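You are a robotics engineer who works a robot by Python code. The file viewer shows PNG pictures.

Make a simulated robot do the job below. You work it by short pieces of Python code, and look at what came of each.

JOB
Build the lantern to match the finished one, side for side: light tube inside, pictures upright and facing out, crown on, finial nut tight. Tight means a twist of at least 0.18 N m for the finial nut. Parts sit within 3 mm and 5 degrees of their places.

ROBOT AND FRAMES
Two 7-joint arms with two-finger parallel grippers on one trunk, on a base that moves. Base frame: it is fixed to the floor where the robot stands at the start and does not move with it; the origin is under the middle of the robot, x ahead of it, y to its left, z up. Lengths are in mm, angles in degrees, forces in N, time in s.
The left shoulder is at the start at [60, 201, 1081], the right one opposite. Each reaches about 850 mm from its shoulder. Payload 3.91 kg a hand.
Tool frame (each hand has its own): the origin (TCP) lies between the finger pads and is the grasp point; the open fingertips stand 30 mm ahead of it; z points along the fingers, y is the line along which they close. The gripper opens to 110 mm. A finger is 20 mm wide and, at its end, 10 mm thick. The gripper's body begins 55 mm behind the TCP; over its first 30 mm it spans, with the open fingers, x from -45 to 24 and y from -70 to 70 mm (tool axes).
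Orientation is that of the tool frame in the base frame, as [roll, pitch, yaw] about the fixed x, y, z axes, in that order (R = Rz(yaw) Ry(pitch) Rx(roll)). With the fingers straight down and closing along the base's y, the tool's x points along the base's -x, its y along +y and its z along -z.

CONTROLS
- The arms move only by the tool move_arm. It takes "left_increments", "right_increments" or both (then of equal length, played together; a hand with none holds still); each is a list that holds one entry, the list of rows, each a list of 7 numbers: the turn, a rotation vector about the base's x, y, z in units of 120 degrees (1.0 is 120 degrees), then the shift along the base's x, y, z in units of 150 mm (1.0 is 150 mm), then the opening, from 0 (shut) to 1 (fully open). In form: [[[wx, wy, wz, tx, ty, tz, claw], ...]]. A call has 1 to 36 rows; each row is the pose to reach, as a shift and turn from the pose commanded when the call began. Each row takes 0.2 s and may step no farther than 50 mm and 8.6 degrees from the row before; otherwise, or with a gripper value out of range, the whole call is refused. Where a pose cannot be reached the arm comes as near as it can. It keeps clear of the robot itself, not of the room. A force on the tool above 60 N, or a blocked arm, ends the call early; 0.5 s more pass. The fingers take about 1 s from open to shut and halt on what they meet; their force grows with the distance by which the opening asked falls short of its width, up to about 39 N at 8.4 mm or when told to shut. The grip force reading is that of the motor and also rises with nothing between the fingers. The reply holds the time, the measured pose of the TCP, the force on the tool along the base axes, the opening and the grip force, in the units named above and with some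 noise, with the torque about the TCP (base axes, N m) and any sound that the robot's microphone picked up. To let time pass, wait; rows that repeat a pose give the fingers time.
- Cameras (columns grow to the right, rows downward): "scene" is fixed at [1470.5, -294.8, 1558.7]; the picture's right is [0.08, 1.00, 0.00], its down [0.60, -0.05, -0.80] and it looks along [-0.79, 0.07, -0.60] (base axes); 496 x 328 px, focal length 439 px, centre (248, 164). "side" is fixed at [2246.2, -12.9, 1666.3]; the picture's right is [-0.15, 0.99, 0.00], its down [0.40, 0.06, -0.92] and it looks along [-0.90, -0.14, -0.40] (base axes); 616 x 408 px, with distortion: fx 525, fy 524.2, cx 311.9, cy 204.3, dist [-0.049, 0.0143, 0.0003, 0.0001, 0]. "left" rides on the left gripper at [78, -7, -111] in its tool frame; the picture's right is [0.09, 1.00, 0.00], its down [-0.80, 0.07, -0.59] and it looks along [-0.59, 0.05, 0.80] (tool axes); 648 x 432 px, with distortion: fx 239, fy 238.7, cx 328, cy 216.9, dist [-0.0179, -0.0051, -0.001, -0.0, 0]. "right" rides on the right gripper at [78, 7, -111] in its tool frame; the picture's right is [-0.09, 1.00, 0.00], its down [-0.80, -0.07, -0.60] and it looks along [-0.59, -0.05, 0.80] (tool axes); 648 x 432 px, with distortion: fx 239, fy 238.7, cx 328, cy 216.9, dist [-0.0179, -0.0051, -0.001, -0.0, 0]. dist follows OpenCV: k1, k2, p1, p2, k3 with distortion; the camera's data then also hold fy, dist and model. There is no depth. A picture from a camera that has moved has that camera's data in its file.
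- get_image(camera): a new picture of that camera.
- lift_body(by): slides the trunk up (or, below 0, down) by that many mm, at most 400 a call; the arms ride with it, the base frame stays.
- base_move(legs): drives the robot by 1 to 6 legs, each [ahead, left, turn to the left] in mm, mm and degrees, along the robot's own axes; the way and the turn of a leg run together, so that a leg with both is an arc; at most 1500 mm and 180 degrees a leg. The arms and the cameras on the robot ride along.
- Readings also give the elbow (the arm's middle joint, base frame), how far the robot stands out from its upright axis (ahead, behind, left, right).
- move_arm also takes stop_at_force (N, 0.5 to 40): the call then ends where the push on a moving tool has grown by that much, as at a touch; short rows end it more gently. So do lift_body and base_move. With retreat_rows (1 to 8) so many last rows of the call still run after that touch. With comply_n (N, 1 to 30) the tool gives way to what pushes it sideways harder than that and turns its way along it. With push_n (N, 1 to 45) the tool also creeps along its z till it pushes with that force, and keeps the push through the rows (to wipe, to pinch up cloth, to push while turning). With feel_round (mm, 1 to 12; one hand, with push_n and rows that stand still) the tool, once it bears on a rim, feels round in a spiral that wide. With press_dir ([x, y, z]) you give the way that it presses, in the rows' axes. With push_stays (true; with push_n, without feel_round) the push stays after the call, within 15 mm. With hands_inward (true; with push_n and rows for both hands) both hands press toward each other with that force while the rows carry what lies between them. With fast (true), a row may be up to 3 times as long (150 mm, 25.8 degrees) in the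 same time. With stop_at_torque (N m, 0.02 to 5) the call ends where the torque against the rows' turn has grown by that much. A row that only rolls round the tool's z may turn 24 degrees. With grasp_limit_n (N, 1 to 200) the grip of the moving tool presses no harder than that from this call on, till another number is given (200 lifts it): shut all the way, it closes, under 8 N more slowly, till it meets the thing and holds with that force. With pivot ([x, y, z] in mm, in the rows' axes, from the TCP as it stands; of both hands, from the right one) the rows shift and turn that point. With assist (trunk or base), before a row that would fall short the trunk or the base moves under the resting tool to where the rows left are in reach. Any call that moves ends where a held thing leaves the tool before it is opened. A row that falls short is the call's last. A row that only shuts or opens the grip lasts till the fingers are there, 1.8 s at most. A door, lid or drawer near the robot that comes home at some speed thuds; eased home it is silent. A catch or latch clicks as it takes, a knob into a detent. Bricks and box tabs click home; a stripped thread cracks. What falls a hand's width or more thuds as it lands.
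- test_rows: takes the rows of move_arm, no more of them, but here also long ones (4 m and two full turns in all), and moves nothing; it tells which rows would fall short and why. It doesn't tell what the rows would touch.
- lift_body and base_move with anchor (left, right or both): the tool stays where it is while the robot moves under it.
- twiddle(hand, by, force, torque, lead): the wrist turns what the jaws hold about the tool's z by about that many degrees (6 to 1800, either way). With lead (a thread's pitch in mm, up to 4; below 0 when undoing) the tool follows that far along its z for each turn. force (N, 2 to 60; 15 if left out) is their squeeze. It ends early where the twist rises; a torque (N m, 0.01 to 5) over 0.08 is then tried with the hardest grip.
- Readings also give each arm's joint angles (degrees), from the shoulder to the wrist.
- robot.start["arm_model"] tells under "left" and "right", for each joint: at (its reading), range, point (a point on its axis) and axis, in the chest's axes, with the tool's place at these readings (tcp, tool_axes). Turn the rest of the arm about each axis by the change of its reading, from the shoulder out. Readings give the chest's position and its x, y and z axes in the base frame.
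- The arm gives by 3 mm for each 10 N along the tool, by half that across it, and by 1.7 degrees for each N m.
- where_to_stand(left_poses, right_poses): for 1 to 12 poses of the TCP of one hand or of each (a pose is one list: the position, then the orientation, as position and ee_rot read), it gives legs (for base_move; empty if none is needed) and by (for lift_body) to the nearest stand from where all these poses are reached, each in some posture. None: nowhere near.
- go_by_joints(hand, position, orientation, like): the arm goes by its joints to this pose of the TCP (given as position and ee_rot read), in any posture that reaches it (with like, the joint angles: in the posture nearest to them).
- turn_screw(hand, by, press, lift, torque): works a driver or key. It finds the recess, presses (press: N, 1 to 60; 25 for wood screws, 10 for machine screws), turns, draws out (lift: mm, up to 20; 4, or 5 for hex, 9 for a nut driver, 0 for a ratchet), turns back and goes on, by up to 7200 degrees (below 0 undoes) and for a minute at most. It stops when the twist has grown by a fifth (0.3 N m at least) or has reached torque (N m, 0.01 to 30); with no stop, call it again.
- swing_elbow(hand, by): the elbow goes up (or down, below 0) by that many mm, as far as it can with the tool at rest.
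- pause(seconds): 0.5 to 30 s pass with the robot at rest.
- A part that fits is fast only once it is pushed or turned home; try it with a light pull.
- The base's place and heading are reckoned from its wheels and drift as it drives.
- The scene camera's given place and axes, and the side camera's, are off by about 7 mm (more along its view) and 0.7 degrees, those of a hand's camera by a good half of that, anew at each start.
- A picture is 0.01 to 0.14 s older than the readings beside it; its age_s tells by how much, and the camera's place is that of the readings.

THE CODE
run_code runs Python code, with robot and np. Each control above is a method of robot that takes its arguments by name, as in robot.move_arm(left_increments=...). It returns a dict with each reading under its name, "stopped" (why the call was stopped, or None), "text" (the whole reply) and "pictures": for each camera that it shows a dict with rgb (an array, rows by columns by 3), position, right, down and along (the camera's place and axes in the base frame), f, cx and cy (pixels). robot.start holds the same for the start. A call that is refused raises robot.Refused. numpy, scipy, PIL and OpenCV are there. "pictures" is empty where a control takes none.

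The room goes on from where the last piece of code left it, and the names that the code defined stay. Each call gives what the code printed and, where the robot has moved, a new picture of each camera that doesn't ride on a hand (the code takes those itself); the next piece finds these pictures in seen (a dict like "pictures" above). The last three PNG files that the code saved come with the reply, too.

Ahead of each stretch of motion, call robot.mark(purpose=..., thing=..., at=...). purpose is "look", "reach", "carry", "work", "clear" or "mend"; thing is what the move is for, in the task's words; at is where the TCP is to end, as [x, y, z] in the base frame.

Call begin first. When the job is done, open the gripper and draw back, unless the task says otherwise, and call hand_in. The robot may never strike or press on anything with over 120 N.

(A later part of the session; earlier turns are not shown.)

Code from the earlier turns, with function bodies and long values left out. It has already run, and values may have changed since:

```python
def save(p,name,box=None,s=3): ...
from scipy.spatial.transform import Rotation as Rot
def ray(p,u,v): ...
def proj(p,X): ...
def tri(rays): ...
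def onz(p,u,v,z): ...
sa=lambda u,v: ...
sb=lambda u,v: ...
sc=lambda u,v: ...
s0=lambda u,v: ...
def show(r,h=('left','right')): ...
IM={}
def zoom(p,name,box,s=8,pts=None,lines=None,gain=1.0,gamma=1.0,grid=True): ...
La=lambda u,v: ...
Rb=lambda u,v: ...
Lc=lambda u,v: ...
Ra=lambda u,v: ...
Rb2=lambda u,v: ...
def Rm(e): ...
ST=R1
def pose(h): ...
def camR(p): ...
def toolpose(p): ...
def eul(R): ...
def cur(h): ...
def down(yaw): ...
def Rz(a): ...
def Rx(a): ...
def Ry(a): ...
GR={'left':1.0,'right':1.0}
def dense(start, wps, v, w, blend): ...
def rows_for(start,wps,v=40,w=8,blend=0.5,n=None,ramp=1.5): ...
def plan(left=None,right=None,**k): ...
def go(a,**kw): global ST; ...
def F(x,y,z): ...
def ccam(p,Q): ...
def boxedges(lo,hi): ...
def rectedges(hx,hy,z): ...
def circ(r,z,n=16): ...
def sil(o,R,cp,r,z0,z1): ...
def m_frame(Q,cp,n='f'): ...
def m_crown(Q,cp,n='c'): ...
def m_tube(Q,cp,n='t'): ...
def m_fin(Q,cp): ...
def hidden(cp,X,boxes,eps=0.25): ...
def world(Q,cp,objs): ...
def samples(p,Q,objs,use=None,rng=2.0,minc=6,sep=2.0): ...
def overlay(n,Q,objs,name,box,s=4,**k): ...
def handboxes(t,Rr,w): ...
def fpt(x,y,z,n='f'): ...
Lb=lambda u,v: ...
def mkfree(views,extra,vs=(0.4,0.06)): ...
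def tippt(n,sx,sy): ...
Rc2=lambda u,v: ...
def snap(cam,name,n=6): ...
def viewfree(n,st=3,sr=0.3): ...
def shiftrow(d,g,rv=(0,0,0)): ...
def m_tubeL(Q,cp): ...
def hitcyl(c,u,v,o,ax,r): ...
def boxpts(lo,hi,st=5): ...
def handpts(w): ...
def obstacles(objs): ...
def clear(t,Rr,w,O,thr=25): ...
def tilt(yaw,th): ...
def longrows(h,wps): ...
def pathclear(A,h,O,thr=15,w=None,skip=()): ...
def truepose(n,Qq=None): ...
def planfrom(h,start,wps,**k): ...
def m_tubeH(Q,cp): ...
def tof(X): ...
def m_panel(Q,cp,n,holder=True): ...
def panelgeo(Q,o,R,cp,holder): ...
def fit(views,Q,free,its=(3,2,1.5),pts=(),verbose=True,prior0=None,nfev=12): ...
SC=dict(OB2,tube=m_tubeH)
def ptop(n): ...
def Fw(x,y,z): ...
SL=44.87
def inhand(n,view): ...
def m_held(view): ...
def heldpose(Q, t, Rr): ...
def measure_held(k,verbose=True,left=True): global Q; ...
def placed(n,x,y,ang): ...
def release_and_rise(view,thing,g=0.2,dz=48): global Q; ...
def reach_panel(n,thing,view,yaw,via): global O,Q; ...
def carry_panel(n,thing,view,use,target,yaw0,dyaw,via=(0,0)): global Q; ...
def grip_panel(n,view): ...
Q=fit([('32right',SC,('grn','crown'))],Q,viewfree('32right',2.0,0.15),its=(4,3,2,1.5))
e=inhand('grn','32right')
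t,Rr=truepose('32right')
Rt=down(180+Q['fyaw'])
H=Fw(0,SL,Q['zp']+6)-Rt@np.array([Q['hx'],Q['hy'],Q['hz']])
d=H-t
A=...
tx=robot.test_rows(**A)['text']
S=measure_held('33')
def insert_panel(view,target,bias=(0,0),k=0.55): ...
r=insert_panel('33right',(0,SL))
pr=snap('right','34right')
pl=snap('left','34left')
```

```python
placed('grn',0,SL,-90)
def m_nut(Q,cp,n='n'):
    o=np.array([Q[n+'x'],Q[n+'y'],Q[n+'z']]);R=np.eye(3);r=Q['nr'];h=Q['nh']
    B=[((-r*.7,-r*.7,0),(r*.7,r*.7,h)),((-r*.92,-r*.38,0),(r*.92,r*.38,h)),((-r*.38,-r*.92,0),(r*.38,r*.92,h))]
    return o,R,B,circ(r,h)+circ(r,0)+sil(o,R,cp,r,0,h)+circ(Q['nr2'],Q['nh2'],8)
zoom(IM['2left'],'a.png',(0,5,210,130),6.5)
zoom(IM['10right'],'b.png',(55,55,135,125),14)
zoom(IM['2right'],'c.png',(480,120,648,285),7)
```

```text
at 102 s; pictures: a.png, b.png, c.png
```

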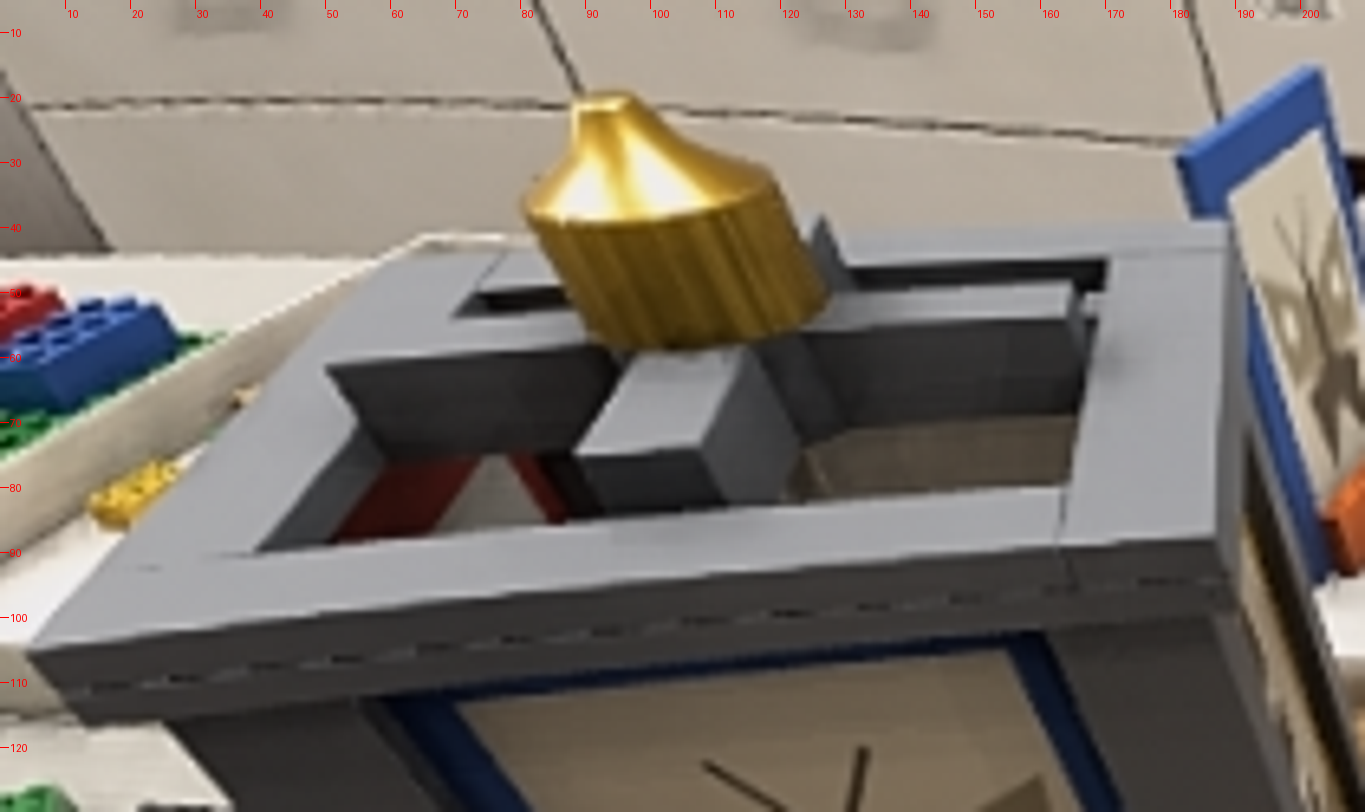

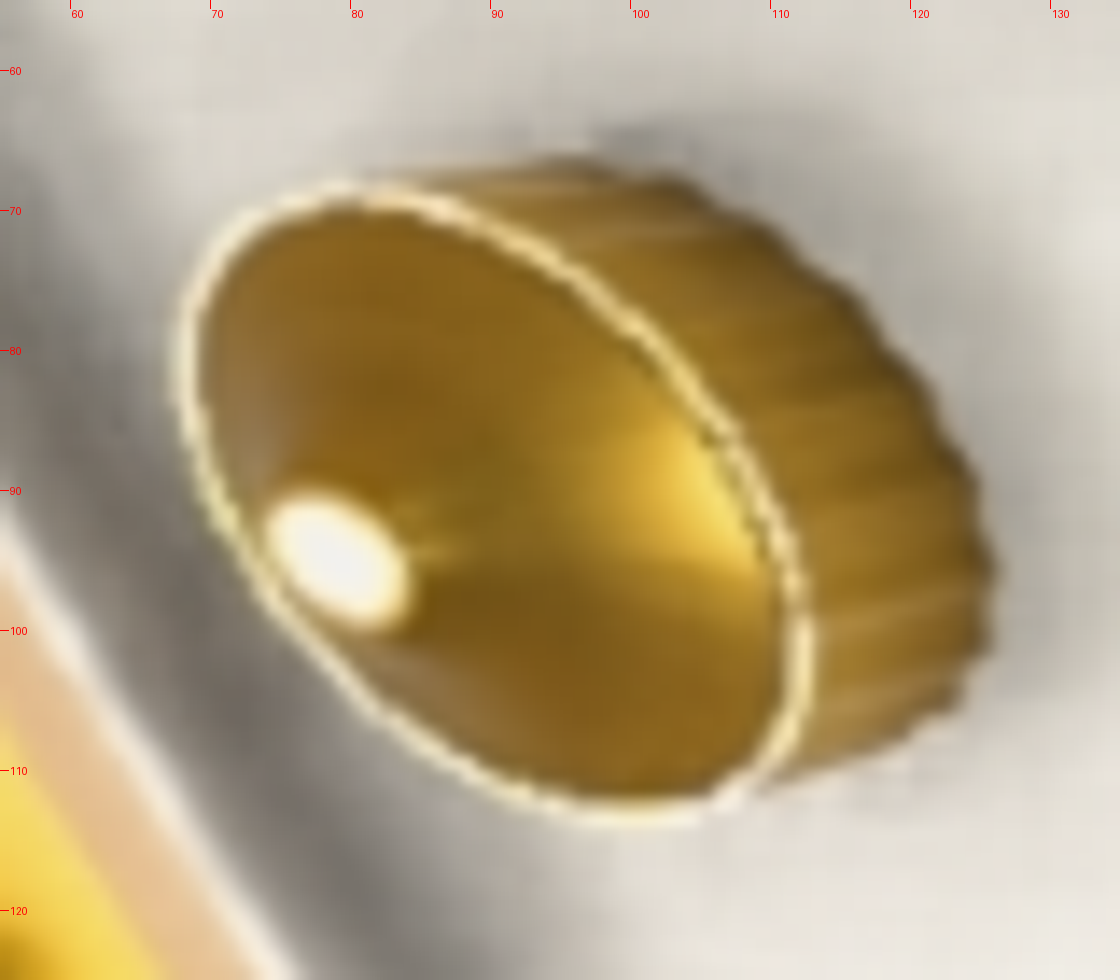

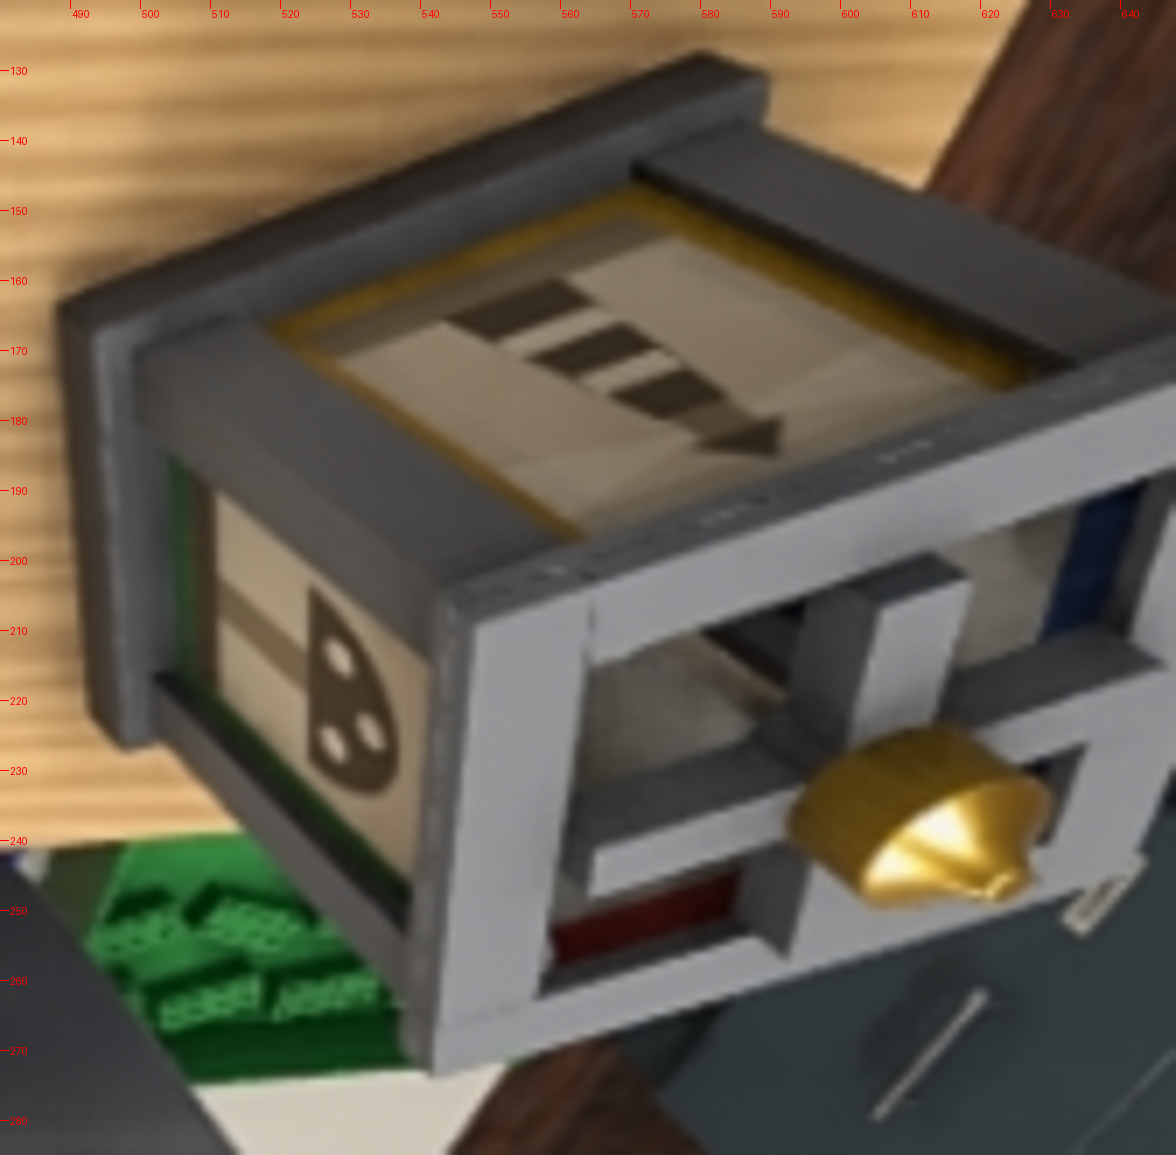

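```python
C=lambda n:ccam(IM[n],Q)
print('fin nut tip',tri([ray(C('2left'),600/6.5,5+100/6.5),ray(C('2right'),480+1000/7,120+885/7)]))
print('crown corner',tri([ray(C('2left'),1226/6.5,5+225/6.5),ray(C('2right'),480+474/7,120+625/7)]),tri([ray(C('2left'),425/6.5,5+240/6.5),ray(C('2right'),480+432/7,120+1075/7)]))
print('nut tip',tri([ray(C('10right'),55+338/14,55+562/14),ray(C('2right'),80+1052/4,100+565/4)]))
X1=tri([ray(C('2left'),1226/6.5,5+225/6.5),ray(C('2right'),480+474/7,120+625/7)])[0];X2=tri([ray(C('2left'),425/6.5,5+240/6.5),ray(C('2right'),480+432/7,120+1075/7)])[0]
tp=tri([ray(C('2left'),600/6.5,5+100/6.5),ray(C('2right'),480+1000/7,120+885/7)])[0];nt=tri([ray(C('10right'),55+338/14,55+562/14),ray(C('2right'),80+1052/4,100+565/4)])[0]
yw=np.degrees(np.arctan2(*(X2-X1)[1::-1]));print(yw)
Q.update(gx=tp[0],gy=tp[1],gyaw=yw,kx=tp[0],ky=tp[1],kyaw=yw,kdz=X1[2]-Q['czr'],nx=nt[0],ny=nt[1],nz=864.1,nr=14,nh=13,nr2=3,nh2=nt[2]-864.1,mx=tp[0],my=tp[1],mz=tp[2]-(nt[2]-864.1))
FIN={'g':lambda Q,cp:m_frame(Q,cp,'g'),'k':lambda Q,cp:m_crown(Q,cp,'k'),'m':lambda Q,cp:m_nut(Q,cp,'m'),'box':lambda Q,cp:(np.array([Q['gx'],Q['gy'],0]),Rz(Q['gyaw']),[((-47,-47,870),(47,47,966))],[]),'n':m_nut}
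Q=fit([(n,FIN,('g','k','m')) for n in('2left','2right','1right')]+[(n,FIN,('n',)) for n in('10right',)]+[('2right',FIN,('n',))][:0],Q,{k:3 for k in 'gx gy gyaw kx ky kyaw kdz nx ny nr nh nr2 nh2 mx my mz'.split()},its=(3,2,1.5))
overlay('2left',Q,FIN,'a.png',(0,5,230,220),5)
overlay('10right',Q,FIN,'b.png',(55,55,135,125),10)
overlay('2right',Q,FIN,'c.png',(320,120,648,285),4)
```

```text
fin nut tip (array([ 868.74975182,  155.69689359, 1001.26193249]), [0.5028032586990943, 0.5028032586988808])
crown corner (array([845.25868152,  81.02196266, 971.79600332]), [0.022448059344981588, 0.02244805934523842]) (array([939.19244453, 128.26317112, 974.66258677]), [0.14548378149963934, 0.14548378149978866])
nut tip (array([ 957.83780937, -114.01047386,  900.33755328]), [0.2403379955319223, 0.2403379955317491])
26.698757382974375
2left/g:307,0.19 2left/k:425,0.32 2left/m:9,0.09 2right/g:302,0.27 2right/k:316,0.17 2right/m:9,0.11 1right/g:127,0.32 1right/k:142,0.24 1right/m:7,0.43 10right/n:19,0.24
gx 868.22(0.04), gy 156.09(0.05), gyaw 27.61(0.05), kx 868.33(0.05), ky 155.91(0.05), kyaw 27.61(0.06), kdz 100.13(0.03), nx 959.29(0.89), ny -113.92(0.21), nr 13.12(0.15), nh 12.99(0.96), nr2 2.40(0.11), nh2 34.83(0.94), mx 868.49(0.31), my 156.42(0.28), mz 967.02(0.98)
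at 102 s; pictures: a.png, b.png, c.png
```

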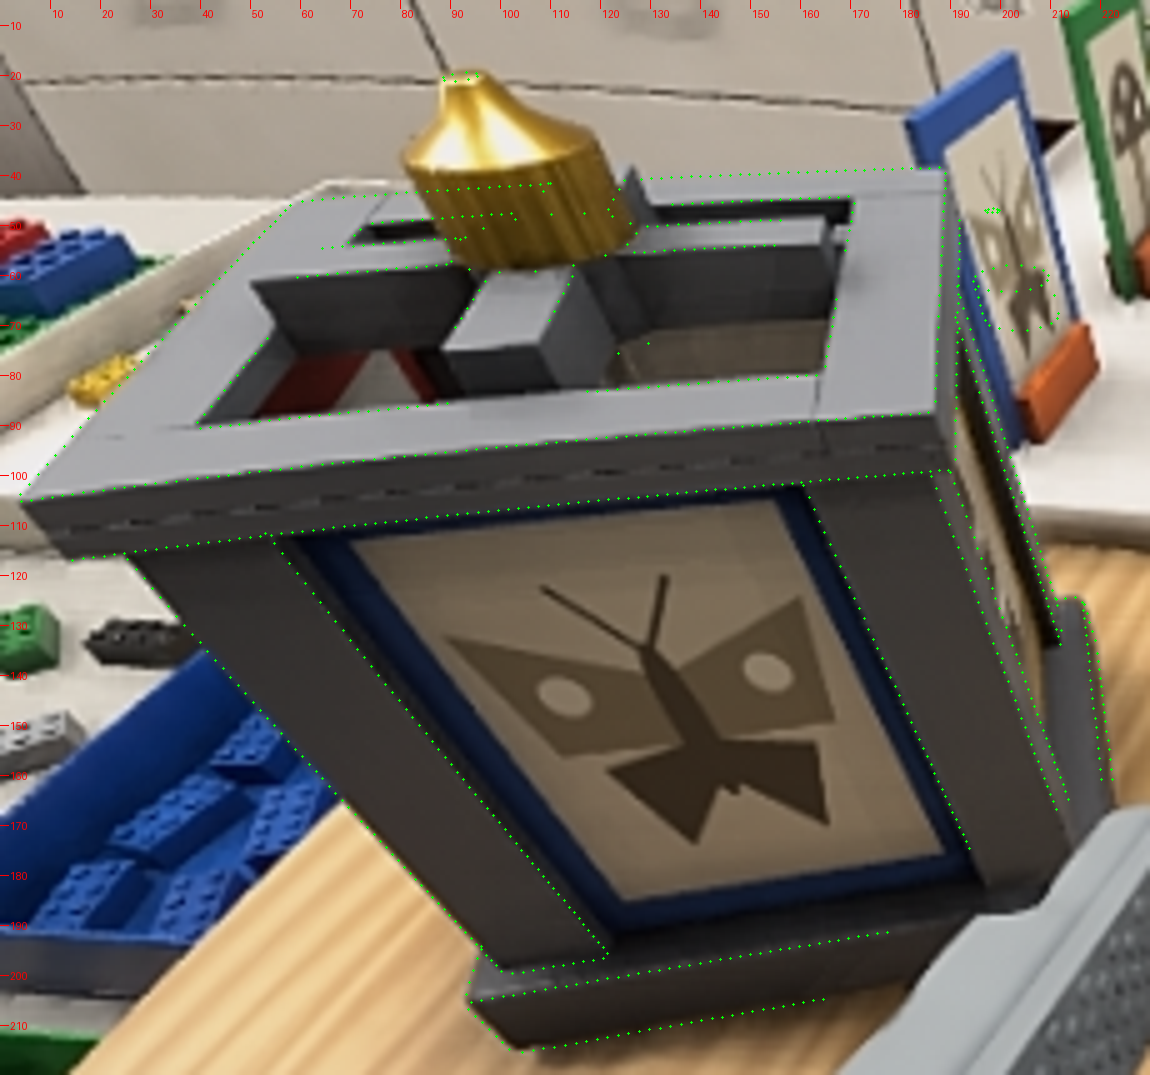

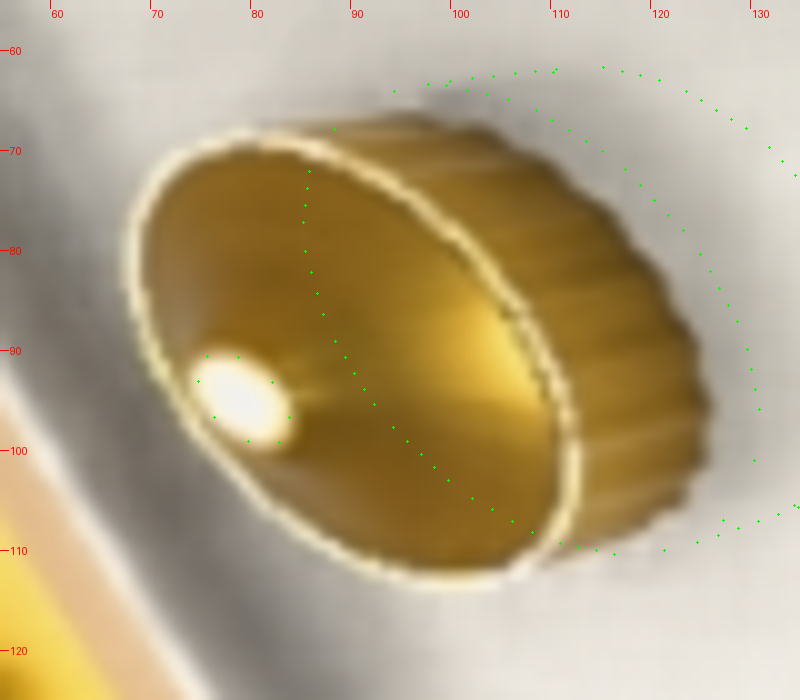

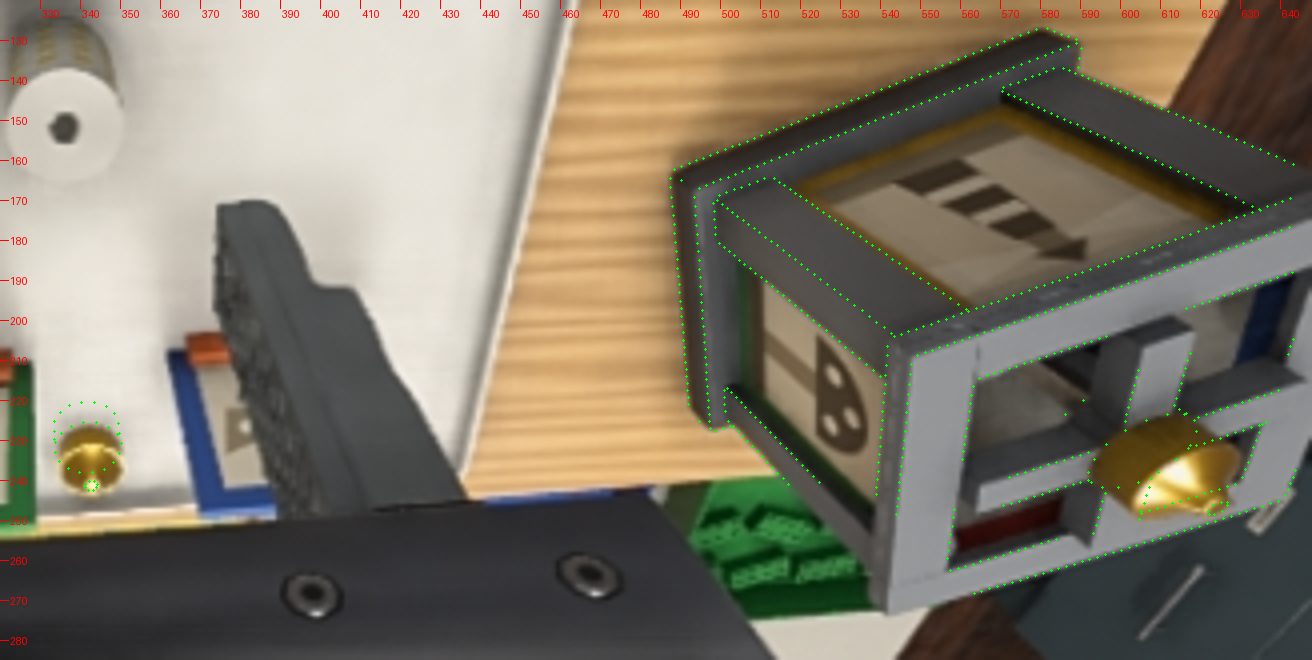

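```python
nt=onz(C('10right'),55+338/14,55+562/14,886.1);Q.update(nx=nt[0],ny=nt[1],nh2=22,nh=12.5,nr=13,nr2=2.5,mz=979.4)
Q=fit([(n,FIN,('m',)) for n in('2left','1right')]+[(n,FIN,('n',)) for n in('10right',)]+[('2right',FIN,('m','n'))],Q,{k:3 for k in 'nx ny nr nh nr2 nh2 mx my mz'.split()},its=(3,2,1.5))
SC['fin']=lambda Q,cp:(np.array([Q['gx'],Q['gy'],0]),Rz(Q['gyaw']),[((-58,-58,858),(58,58,980)),((-13,-13,980),(13,13,1002))],[]);SC['nut']=m_nut
release_and_rise('34right','green mushroom panel',dz=55)
pr=snap('right','35right')
Q=fit([('35right',SC,('frame',))],Q,viewfree('35right',2.5,0.15),its=(5,4,3,2,1.5))
def Cw(x,y,z): return np.array([Q['cx'],Q['cy'],0])+Rz(Q['cyaw'])@np.array([x,y,0])+np.array([0,0,z])
G=Cw(25,0,903);Rg=down(180+Q['cyaw']);t,Rr=truepose('35right')
robot.mark(purpose='reach',thing='crown',at=Cw(25,0,897).round().tolist())
A=planfrom('right',(t,Rr),[(t+[8,-45,12],Rg,0.22),(t+[35,-150,10],Rg,0.22),(G+[0,10,70],Rg,0.22),(G+[0,0,35],Rg,0.22),(G,Rg,0.22)],v=38,blend=0.35,ramp=2.5)
O=obstacles(SC);c=pathclear(A,'right',O,20);tx=robot.test_rows(**A)['text'];print(c,tx)
assert tx.startswith('every row') and all(v[0]>3 for v in c.values())
r=go(A)
pr=snap('right','36right')
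Q=fit([('36right',SC,('crown',))],Q,viewfree('36right',2.0,0.15),its=(5,4,3,2,1.5))
t,Rr=truepose('36right');print(t,eul(Rr),Rr.T@(Cw(25,0,896.5)-t))
overlay('35right',Q,SC,'a.png',(150,30,420,270),4)
overlay('36right',Q,SC,'b.png',(170,20,480,290),4)
```

```text
2left/m:31,0.35 1right/m:12,0.18 10right/n:76,0.26 2right/m:24,0.24 2right/n:19,0.89
nx 971.90(0.14), ny -111.50(0.07), nr 12.79(0.06), nh 12.31(0.17), nr2 2.65(0.14), nh2 21.61(0.26), mx 868.07(0.14), my 156.11(0.15), mz 980.80(0.20)
t 104.1 stopped None
right [694.8, 140.9, 1027.5] [179.8, -0.1, -173.1] F [0.4, 0.5, 0.9] T [0.01, 0.01, 0.0] w 22.0 g 0.0 q [-34.6, 50.2, 14.9, 76.7, -26.6, 71.3, 58.0]
35right/frame:241,0.18
35right_tx 1.35(0.34), 35right_ty 1.93(0.35), 35right_tz 0.27(0.18), 35right_rx -0.32(0.07), 35right_ry -0.21(0.09), 35right_rz 0.11(0.06)
{'tip-frame': (17.9, 1), 'tip-crown': (4.6, 12), 'tip-tray': (8.9, 12), 'fing-crown': (14.2, 12)} every row is in reach
t 107.1 stopped None
right [755.4, -151.9, 903.6] [179.4, -0.1, -172.6] F [0.0, 0.8, 0.2] T [0.02, 0.03, 0.03] w 23.5 g 0.0 q [0.3, 37.7, 5.3, 104.8, -33.6, 44.2, 29.2]
36right/crown:677,0.24
36right_tx 0.32(0.19), 36right_ty 1.03(0.26), 36right_tz 1.07(0.09), 36right_rx 0.04(0.09), 36right_ry 0.01(0.07), 36right_rz -0.05(0.03)
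[ 755.91739443 -150.92102155  903.18290311] [ 1.79442664e+02 -7.50084278e-02 -1.72602278e+02] [-9.50163761e-01  6.57677481e-04  6.68198746e+00]
at 107 s; pictures: scene, side, a.png, b.png
```

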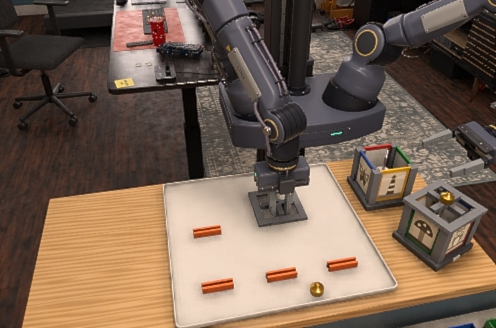

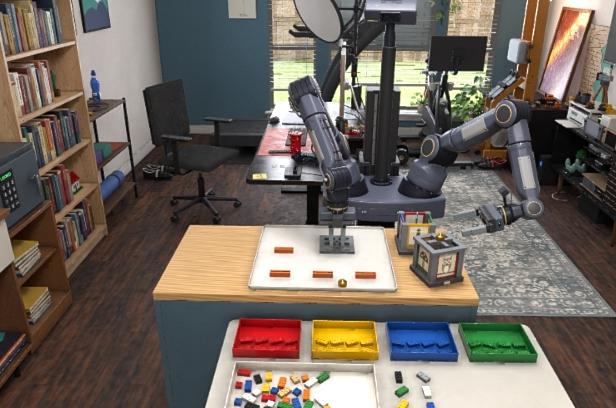

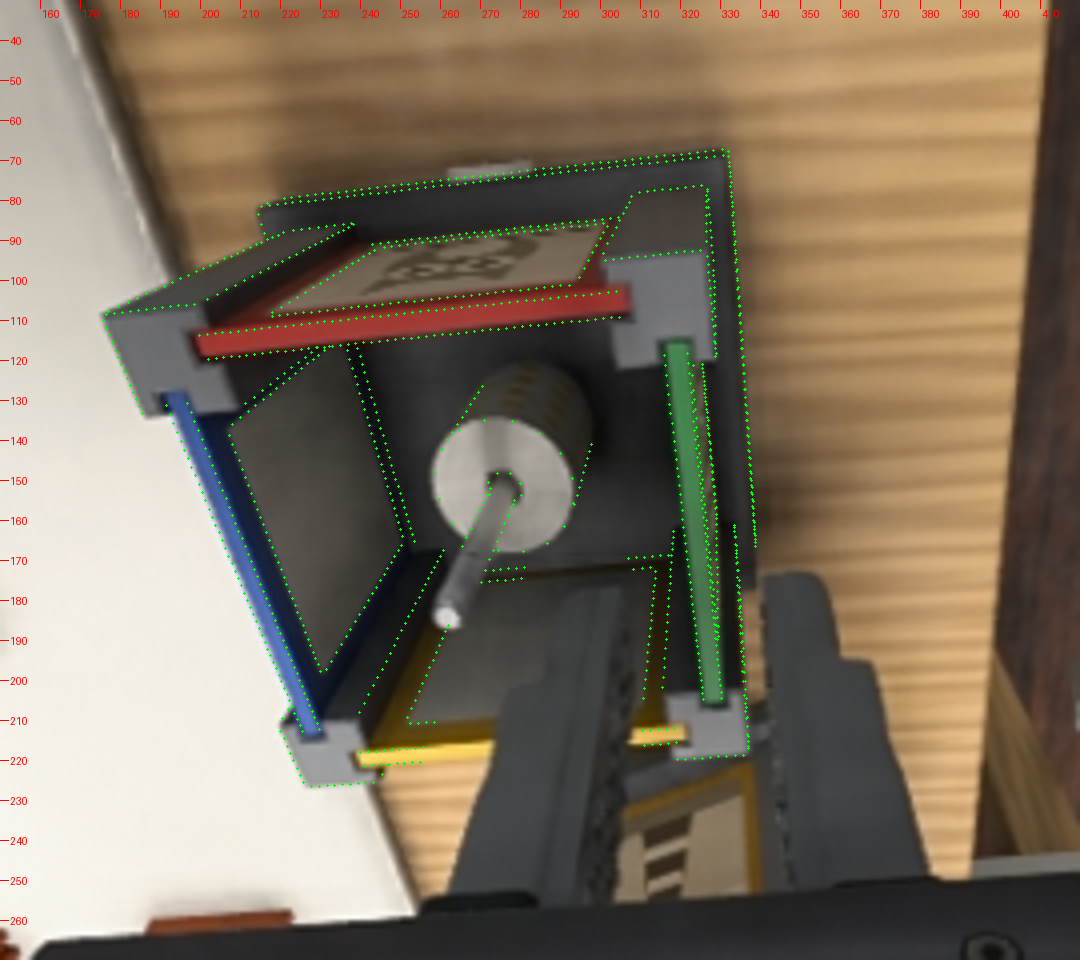

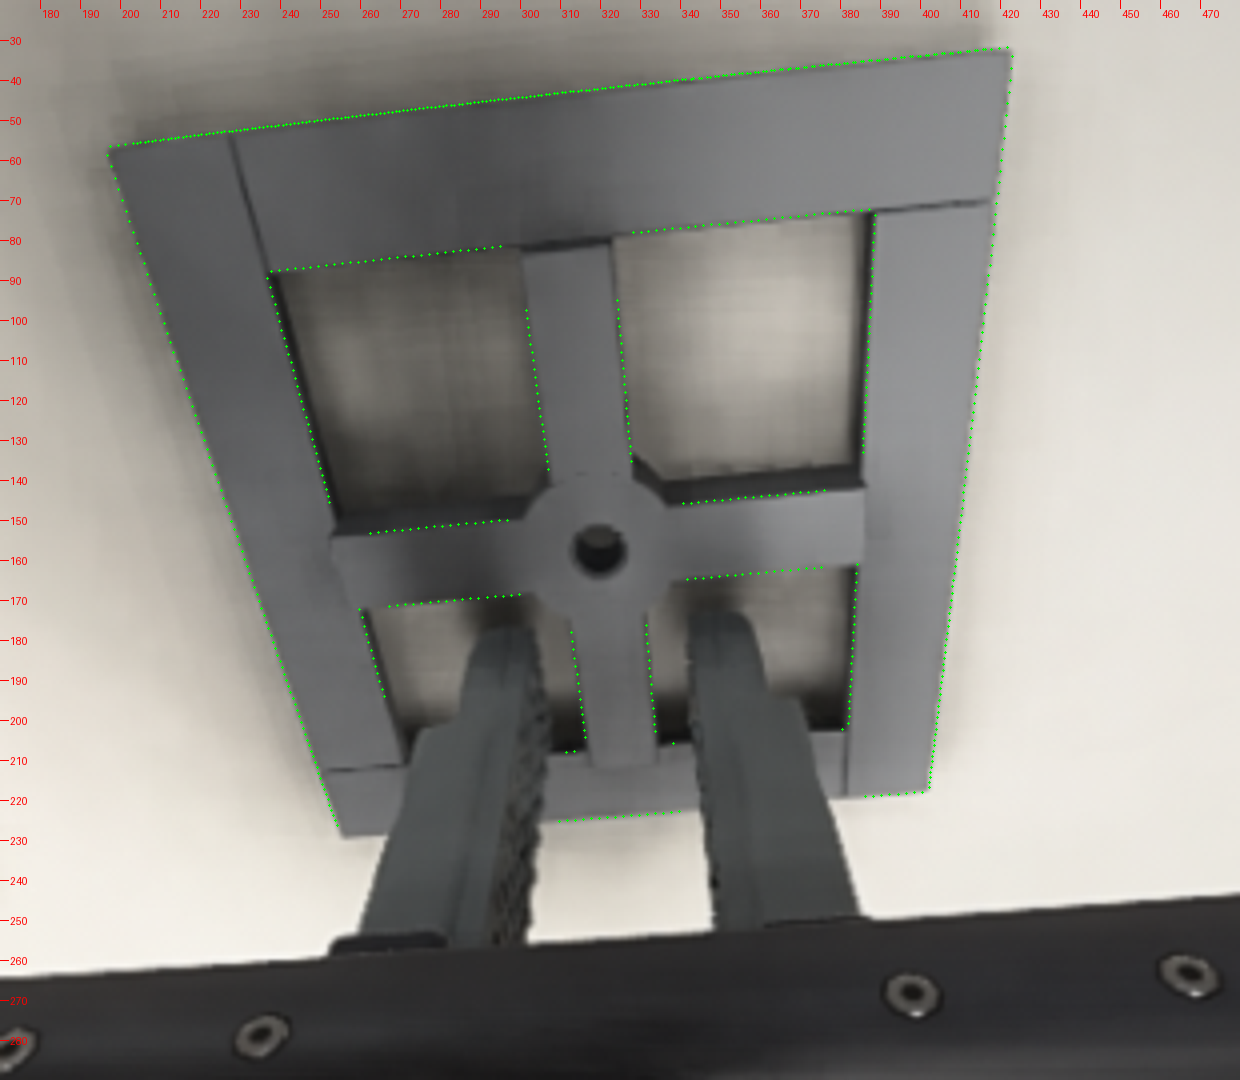

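```python
t,Rr=truepose('36right');rv=Rot.from_matrix(Rg@Rr.T).as_rotvec(degrees=True)*0.6
d=Cw(25,0,896.8)-t
r=go({'right_increments':[[shiftrow(d*0.6,0.22,rv),shiftrow(d,0.22,rv),shiftrow(d,0,rv)]]})
pr=snap('right','37right')
Q=fit([('37right',SC,('crown',))],Q,viewfree('37right',2.0,0.15),its=(4,3,2,1.5))
t,Rr=truepose('37right');ch_t=Rr.T@(Cw(0,0,Q['czb'])-t);cR_t=Rr.T@Rz(Q['cyaw']);print(t,eul(Rr),ch_t)
assert 8<r['right_width']<13 and r['right_grip_force']>20
Rt=Rz(Q['fyaw'])@cR_t.T;H=Fw(0,0,Q['czb']+124)-Rt@ch_t
robot.mark(purpose='carry',thing='crown',at=(H-[0,0,24]).round().tolist())
A=planfrom('right',(t,Rr),[(t+[0,0,30],Rr,0),(t+[-6,40,118],Rt,0),(H+[15,-140,12],Rt,0),(H+[0,0,12],Rt,0),(H,Rt,0)],v=30,blend=0.4,ramp=2.5)
print((np.array(A['right_increments'][0])[:,3:6]*150+t).round())
SC.pop('crown');r=go(A)
pr=snap('right','38right');pl=snap('left','38left')
zoom(pr,'a.png',(170,20,480,290),4);zoom(pl,'b.png',(230,0,430,200),5.5)
```

```text
t 108.4 stopped None
right [758.0, -152.8, 896.2] [180.0, 0.1, -172.6] F [0.1, -0.1, 0.3] T [-0.01, -0.05, 0.0] w 11.2 g 39.3 q [0.0, 38.7, 4.7, 104.5, -34.3, 43.5, 29.7]
37right/crown:500,0.19
37right_tx 1.17(0.17), 37right_ty 3.29(0.24), 37right_tz 1.43(0.08), 37right_rx 0.14(0.09), 37right_ry -0.03(0.07), 37right_rz 0.35(0.03)
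[ 757.77004774 -151.35158557  896.96715643] [ 1.79933844e+02  3.61786497e-03 -1.72339264e+02] [25.83890059  0.7939017  32.85252172]
[[ 758. -151.  903.]
 [ 758. -151.  919.]
 [ 757. -143.  945.]
 [ 755. -132.  970.]
 [ 753. -120.  996.]
 [ 750. -103. 1015.]
 [ 746.  -77. 1024.]
 [ 742.  -50. 1030.]
 [ 738.  -23. 1033.]
 [ 735.    6. 1033.]
 [ 732.   34. 1033.]
 [ 729.   62. 1033.]
 [ 726.   87. 1032.]
 [ 725.   97. 1025.]
 [ 725.   99. 1021.]]
t 111.9 stopped None
right [724.3, 98.3, 1021.3] [-179.9, 0.1, -172.6] F [-0.4, 1.1, -0.8] T [-0.02, -0.03, 0.01] w 11.2 g 38.9 q [-29.5, 47.7, 13.3, 79.4, -27.0, 69.4, 52.2]
at 112 s; pictures: scene, side, a.png, b.png
```

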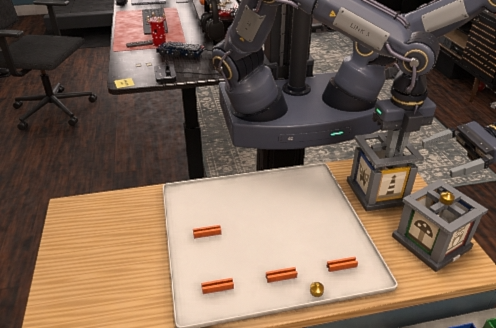

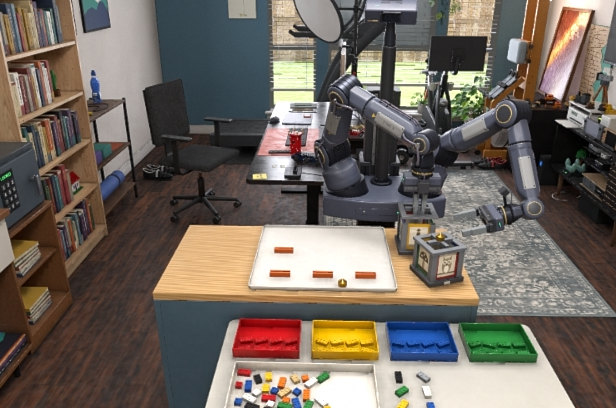

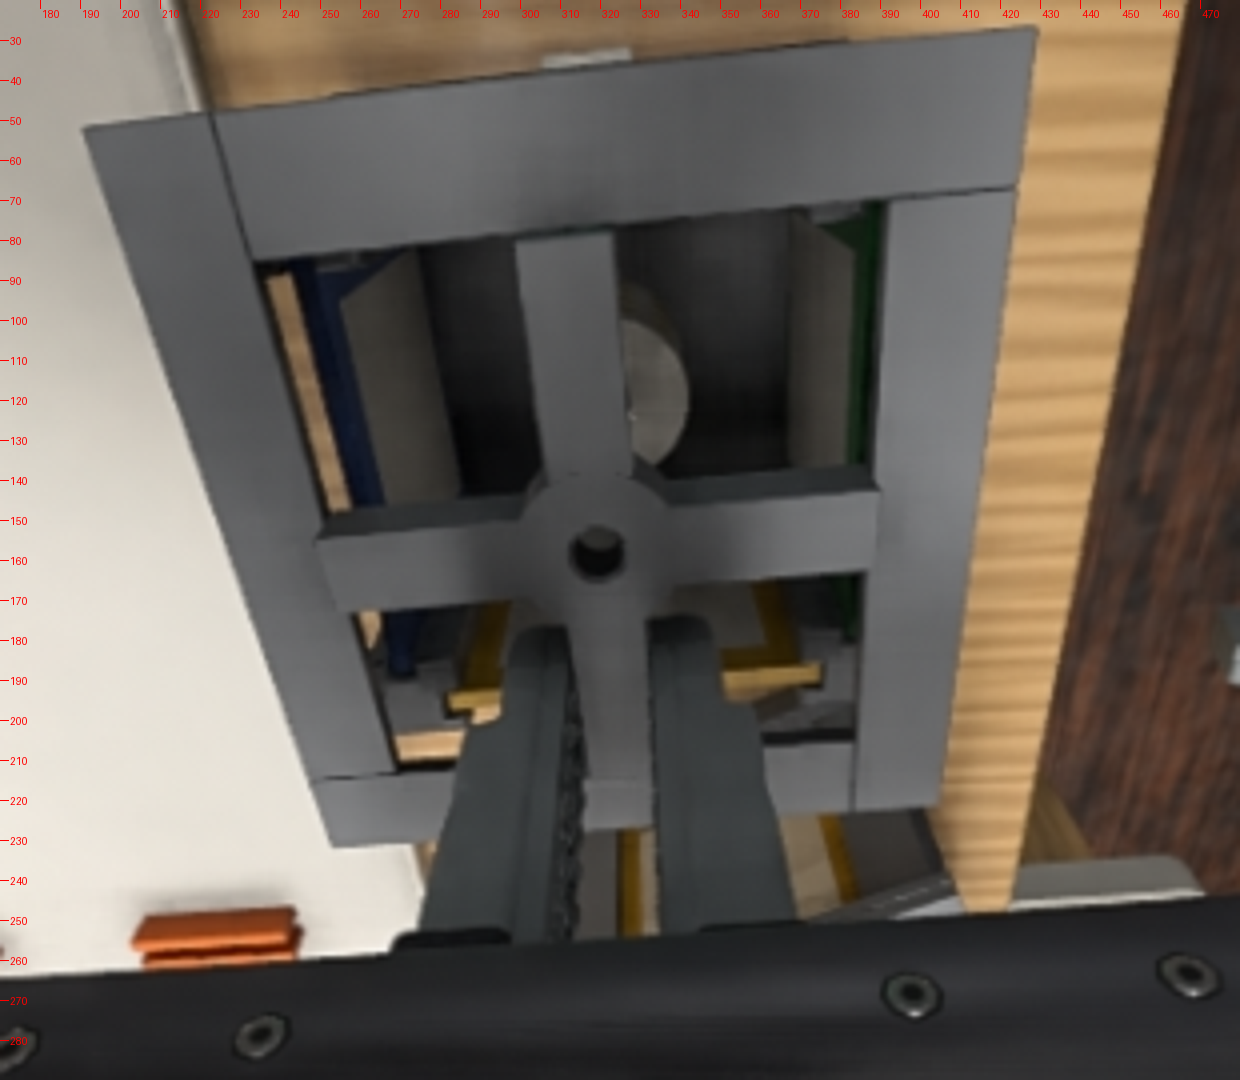

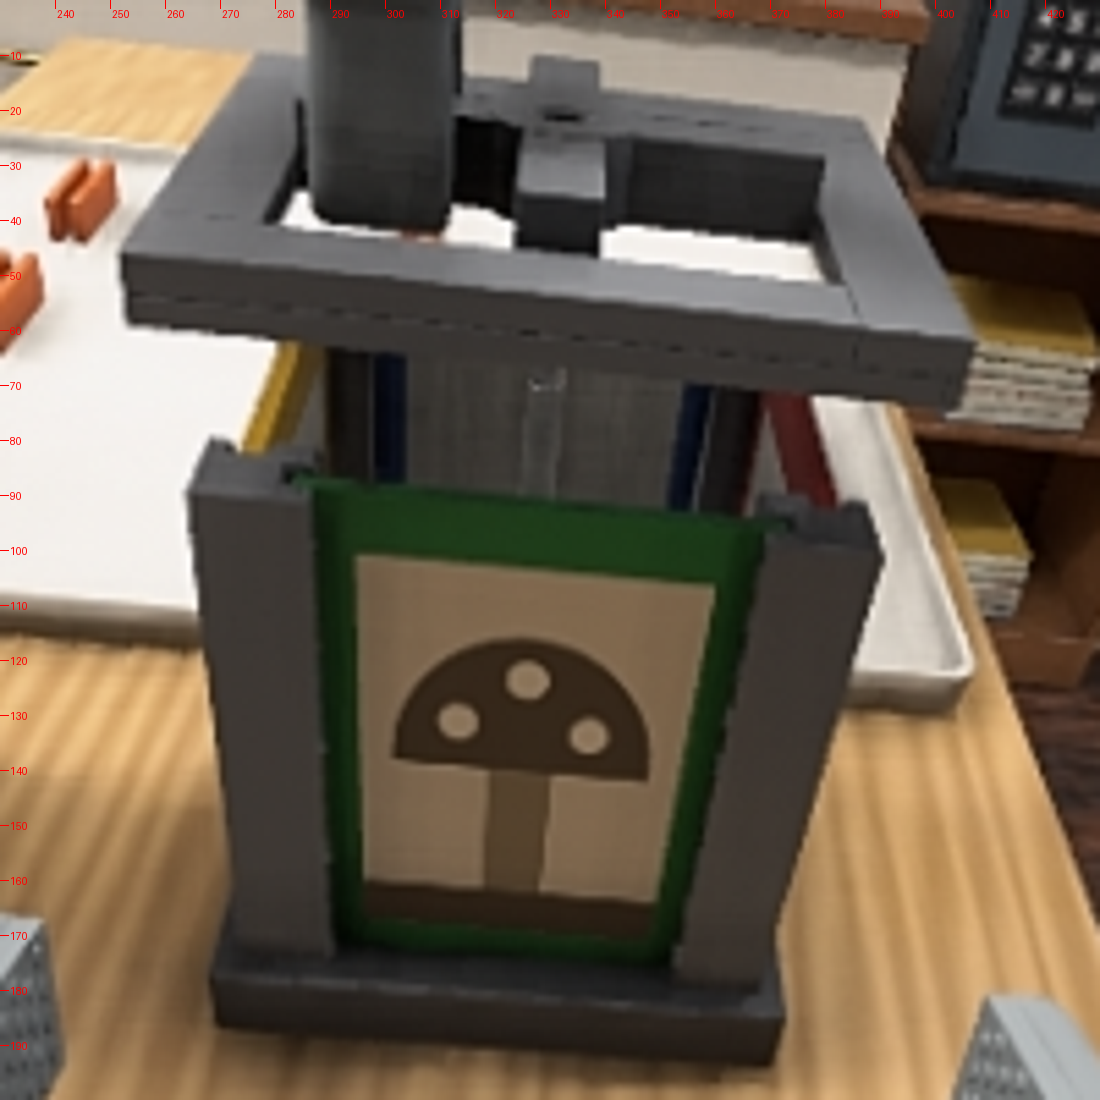

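```python
def m_crown6(Q,cp):
    o,R,B,E=m_crown(Q,cp)
    R=Rz(Q['wyaw'])@Ry(Q['wp'])@Rx(Q['wr']);o=np.array([Q['wx'],Q['wy'],Q['wz']])-R@np.array([0,0,Q['czb']])
    h=Q['ch'];E=E+[((sx*h,sy*h,Q['czb']),(sx*h,sy*h,Q['czr'])) for sx in(-1,1) for sy in(-1,1)]
    B=B+[((-10,-10,Q['czb']+3),(10,10,Q['czs']))]
    return o,R,B,E
t,Rr=toolpose(IM['38right']);o=t+Rr@ch_t;Q.update(wx=o[0],wy=o[1],wz=o[2],wyaw=Q['fyaw'],wp=0.,wr=0.)
S=dict(SC,held=m_crown6);S.pop('fin');S.update(g=FIN['g'],k=FIN['k'],box=FIN['box'])
IM['38left']['extra']=handboxes(t,Rr,11)
Q=fit([('38left',S,('frame','pgrn','g','k'))],Q,viewfree('38left',2.0,0.15),its=(3,2,1.5))
WF=dict(wx=3,wy=3,wz=3,wyaw=1,wp=1,wr=1)
q1=fit([('38left',S,('held',))],Q,WF,its=(4,3,2,1.5))
Q=fit([('38right',S,('frame','pgrn','pblu','pyel','g','k','tube'))],Q,viewfree('38right',2.0,0.15),its=(3,2,1.5))
q2=fit([('38right',S,('held',))],Q,WF,its=(4,3,2,1.5))
for q in(q1,q2):print(tof([q['wx'],q['wy'],q['wz']]).round(2),q['wyaw']-Q['fyaw'])
overlay('38right',q2,S,'a.png',(170,20,480,290),4,gamma=0.7);overlay('38left',q1,S,'b.png',(230,0,430,200),5.5)
```

```text
38left/frame:312,0.43 38left/g:311,0.23 38left/k:420,0.28 38left/pgrn:166,0.52
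38left_tx 0.02(0.16), 38left_ty 1.50(0.15), 38left_tz 0.66(0.13), 38left_rx 0.03(0.03), 38left_ry -0.05(0.03), 38left_rz -0.21(0.04)
38left/held:281,0.17
wx 699.97(0.08), wy 94.54(0.27), wz 988.66(0.07), wyaw 7.09(0.12), wp -0.04(0.05), wr -0.05(0.05)
38right/frame:7,0.48 38right/g:41,0.29 38right/k:12,0.17 38right/pblu:71,0.34 38right/pgrn:43,0.10 38right/pyel:15,0.42 38right/tube:10,0.19
38right_tx 0.98(0.44), 38right_ty 0.08(0.38), 38right_tz 1.27(0.21), 38right_rx 0.04(0.12), 38right_ry 0.02(0.12), 38right_rz 0.06(0.05)
38right/held:501,0.15
wx 700.39(0.03), wy 95.05(0.02), wz 989.06(0.05), wyaw 7.38(0.03), wp 0.01(0.07), wr 0.17(0.09)
[ 3.6000e-01 -1.8800e+00  9.8866e+02] -0.17957074109409543
[ 8.4000e-01 -1.4200e+00  9.8906e+02] 0.10949363885130925
at 112 s; pictures: a.png, b.png
```

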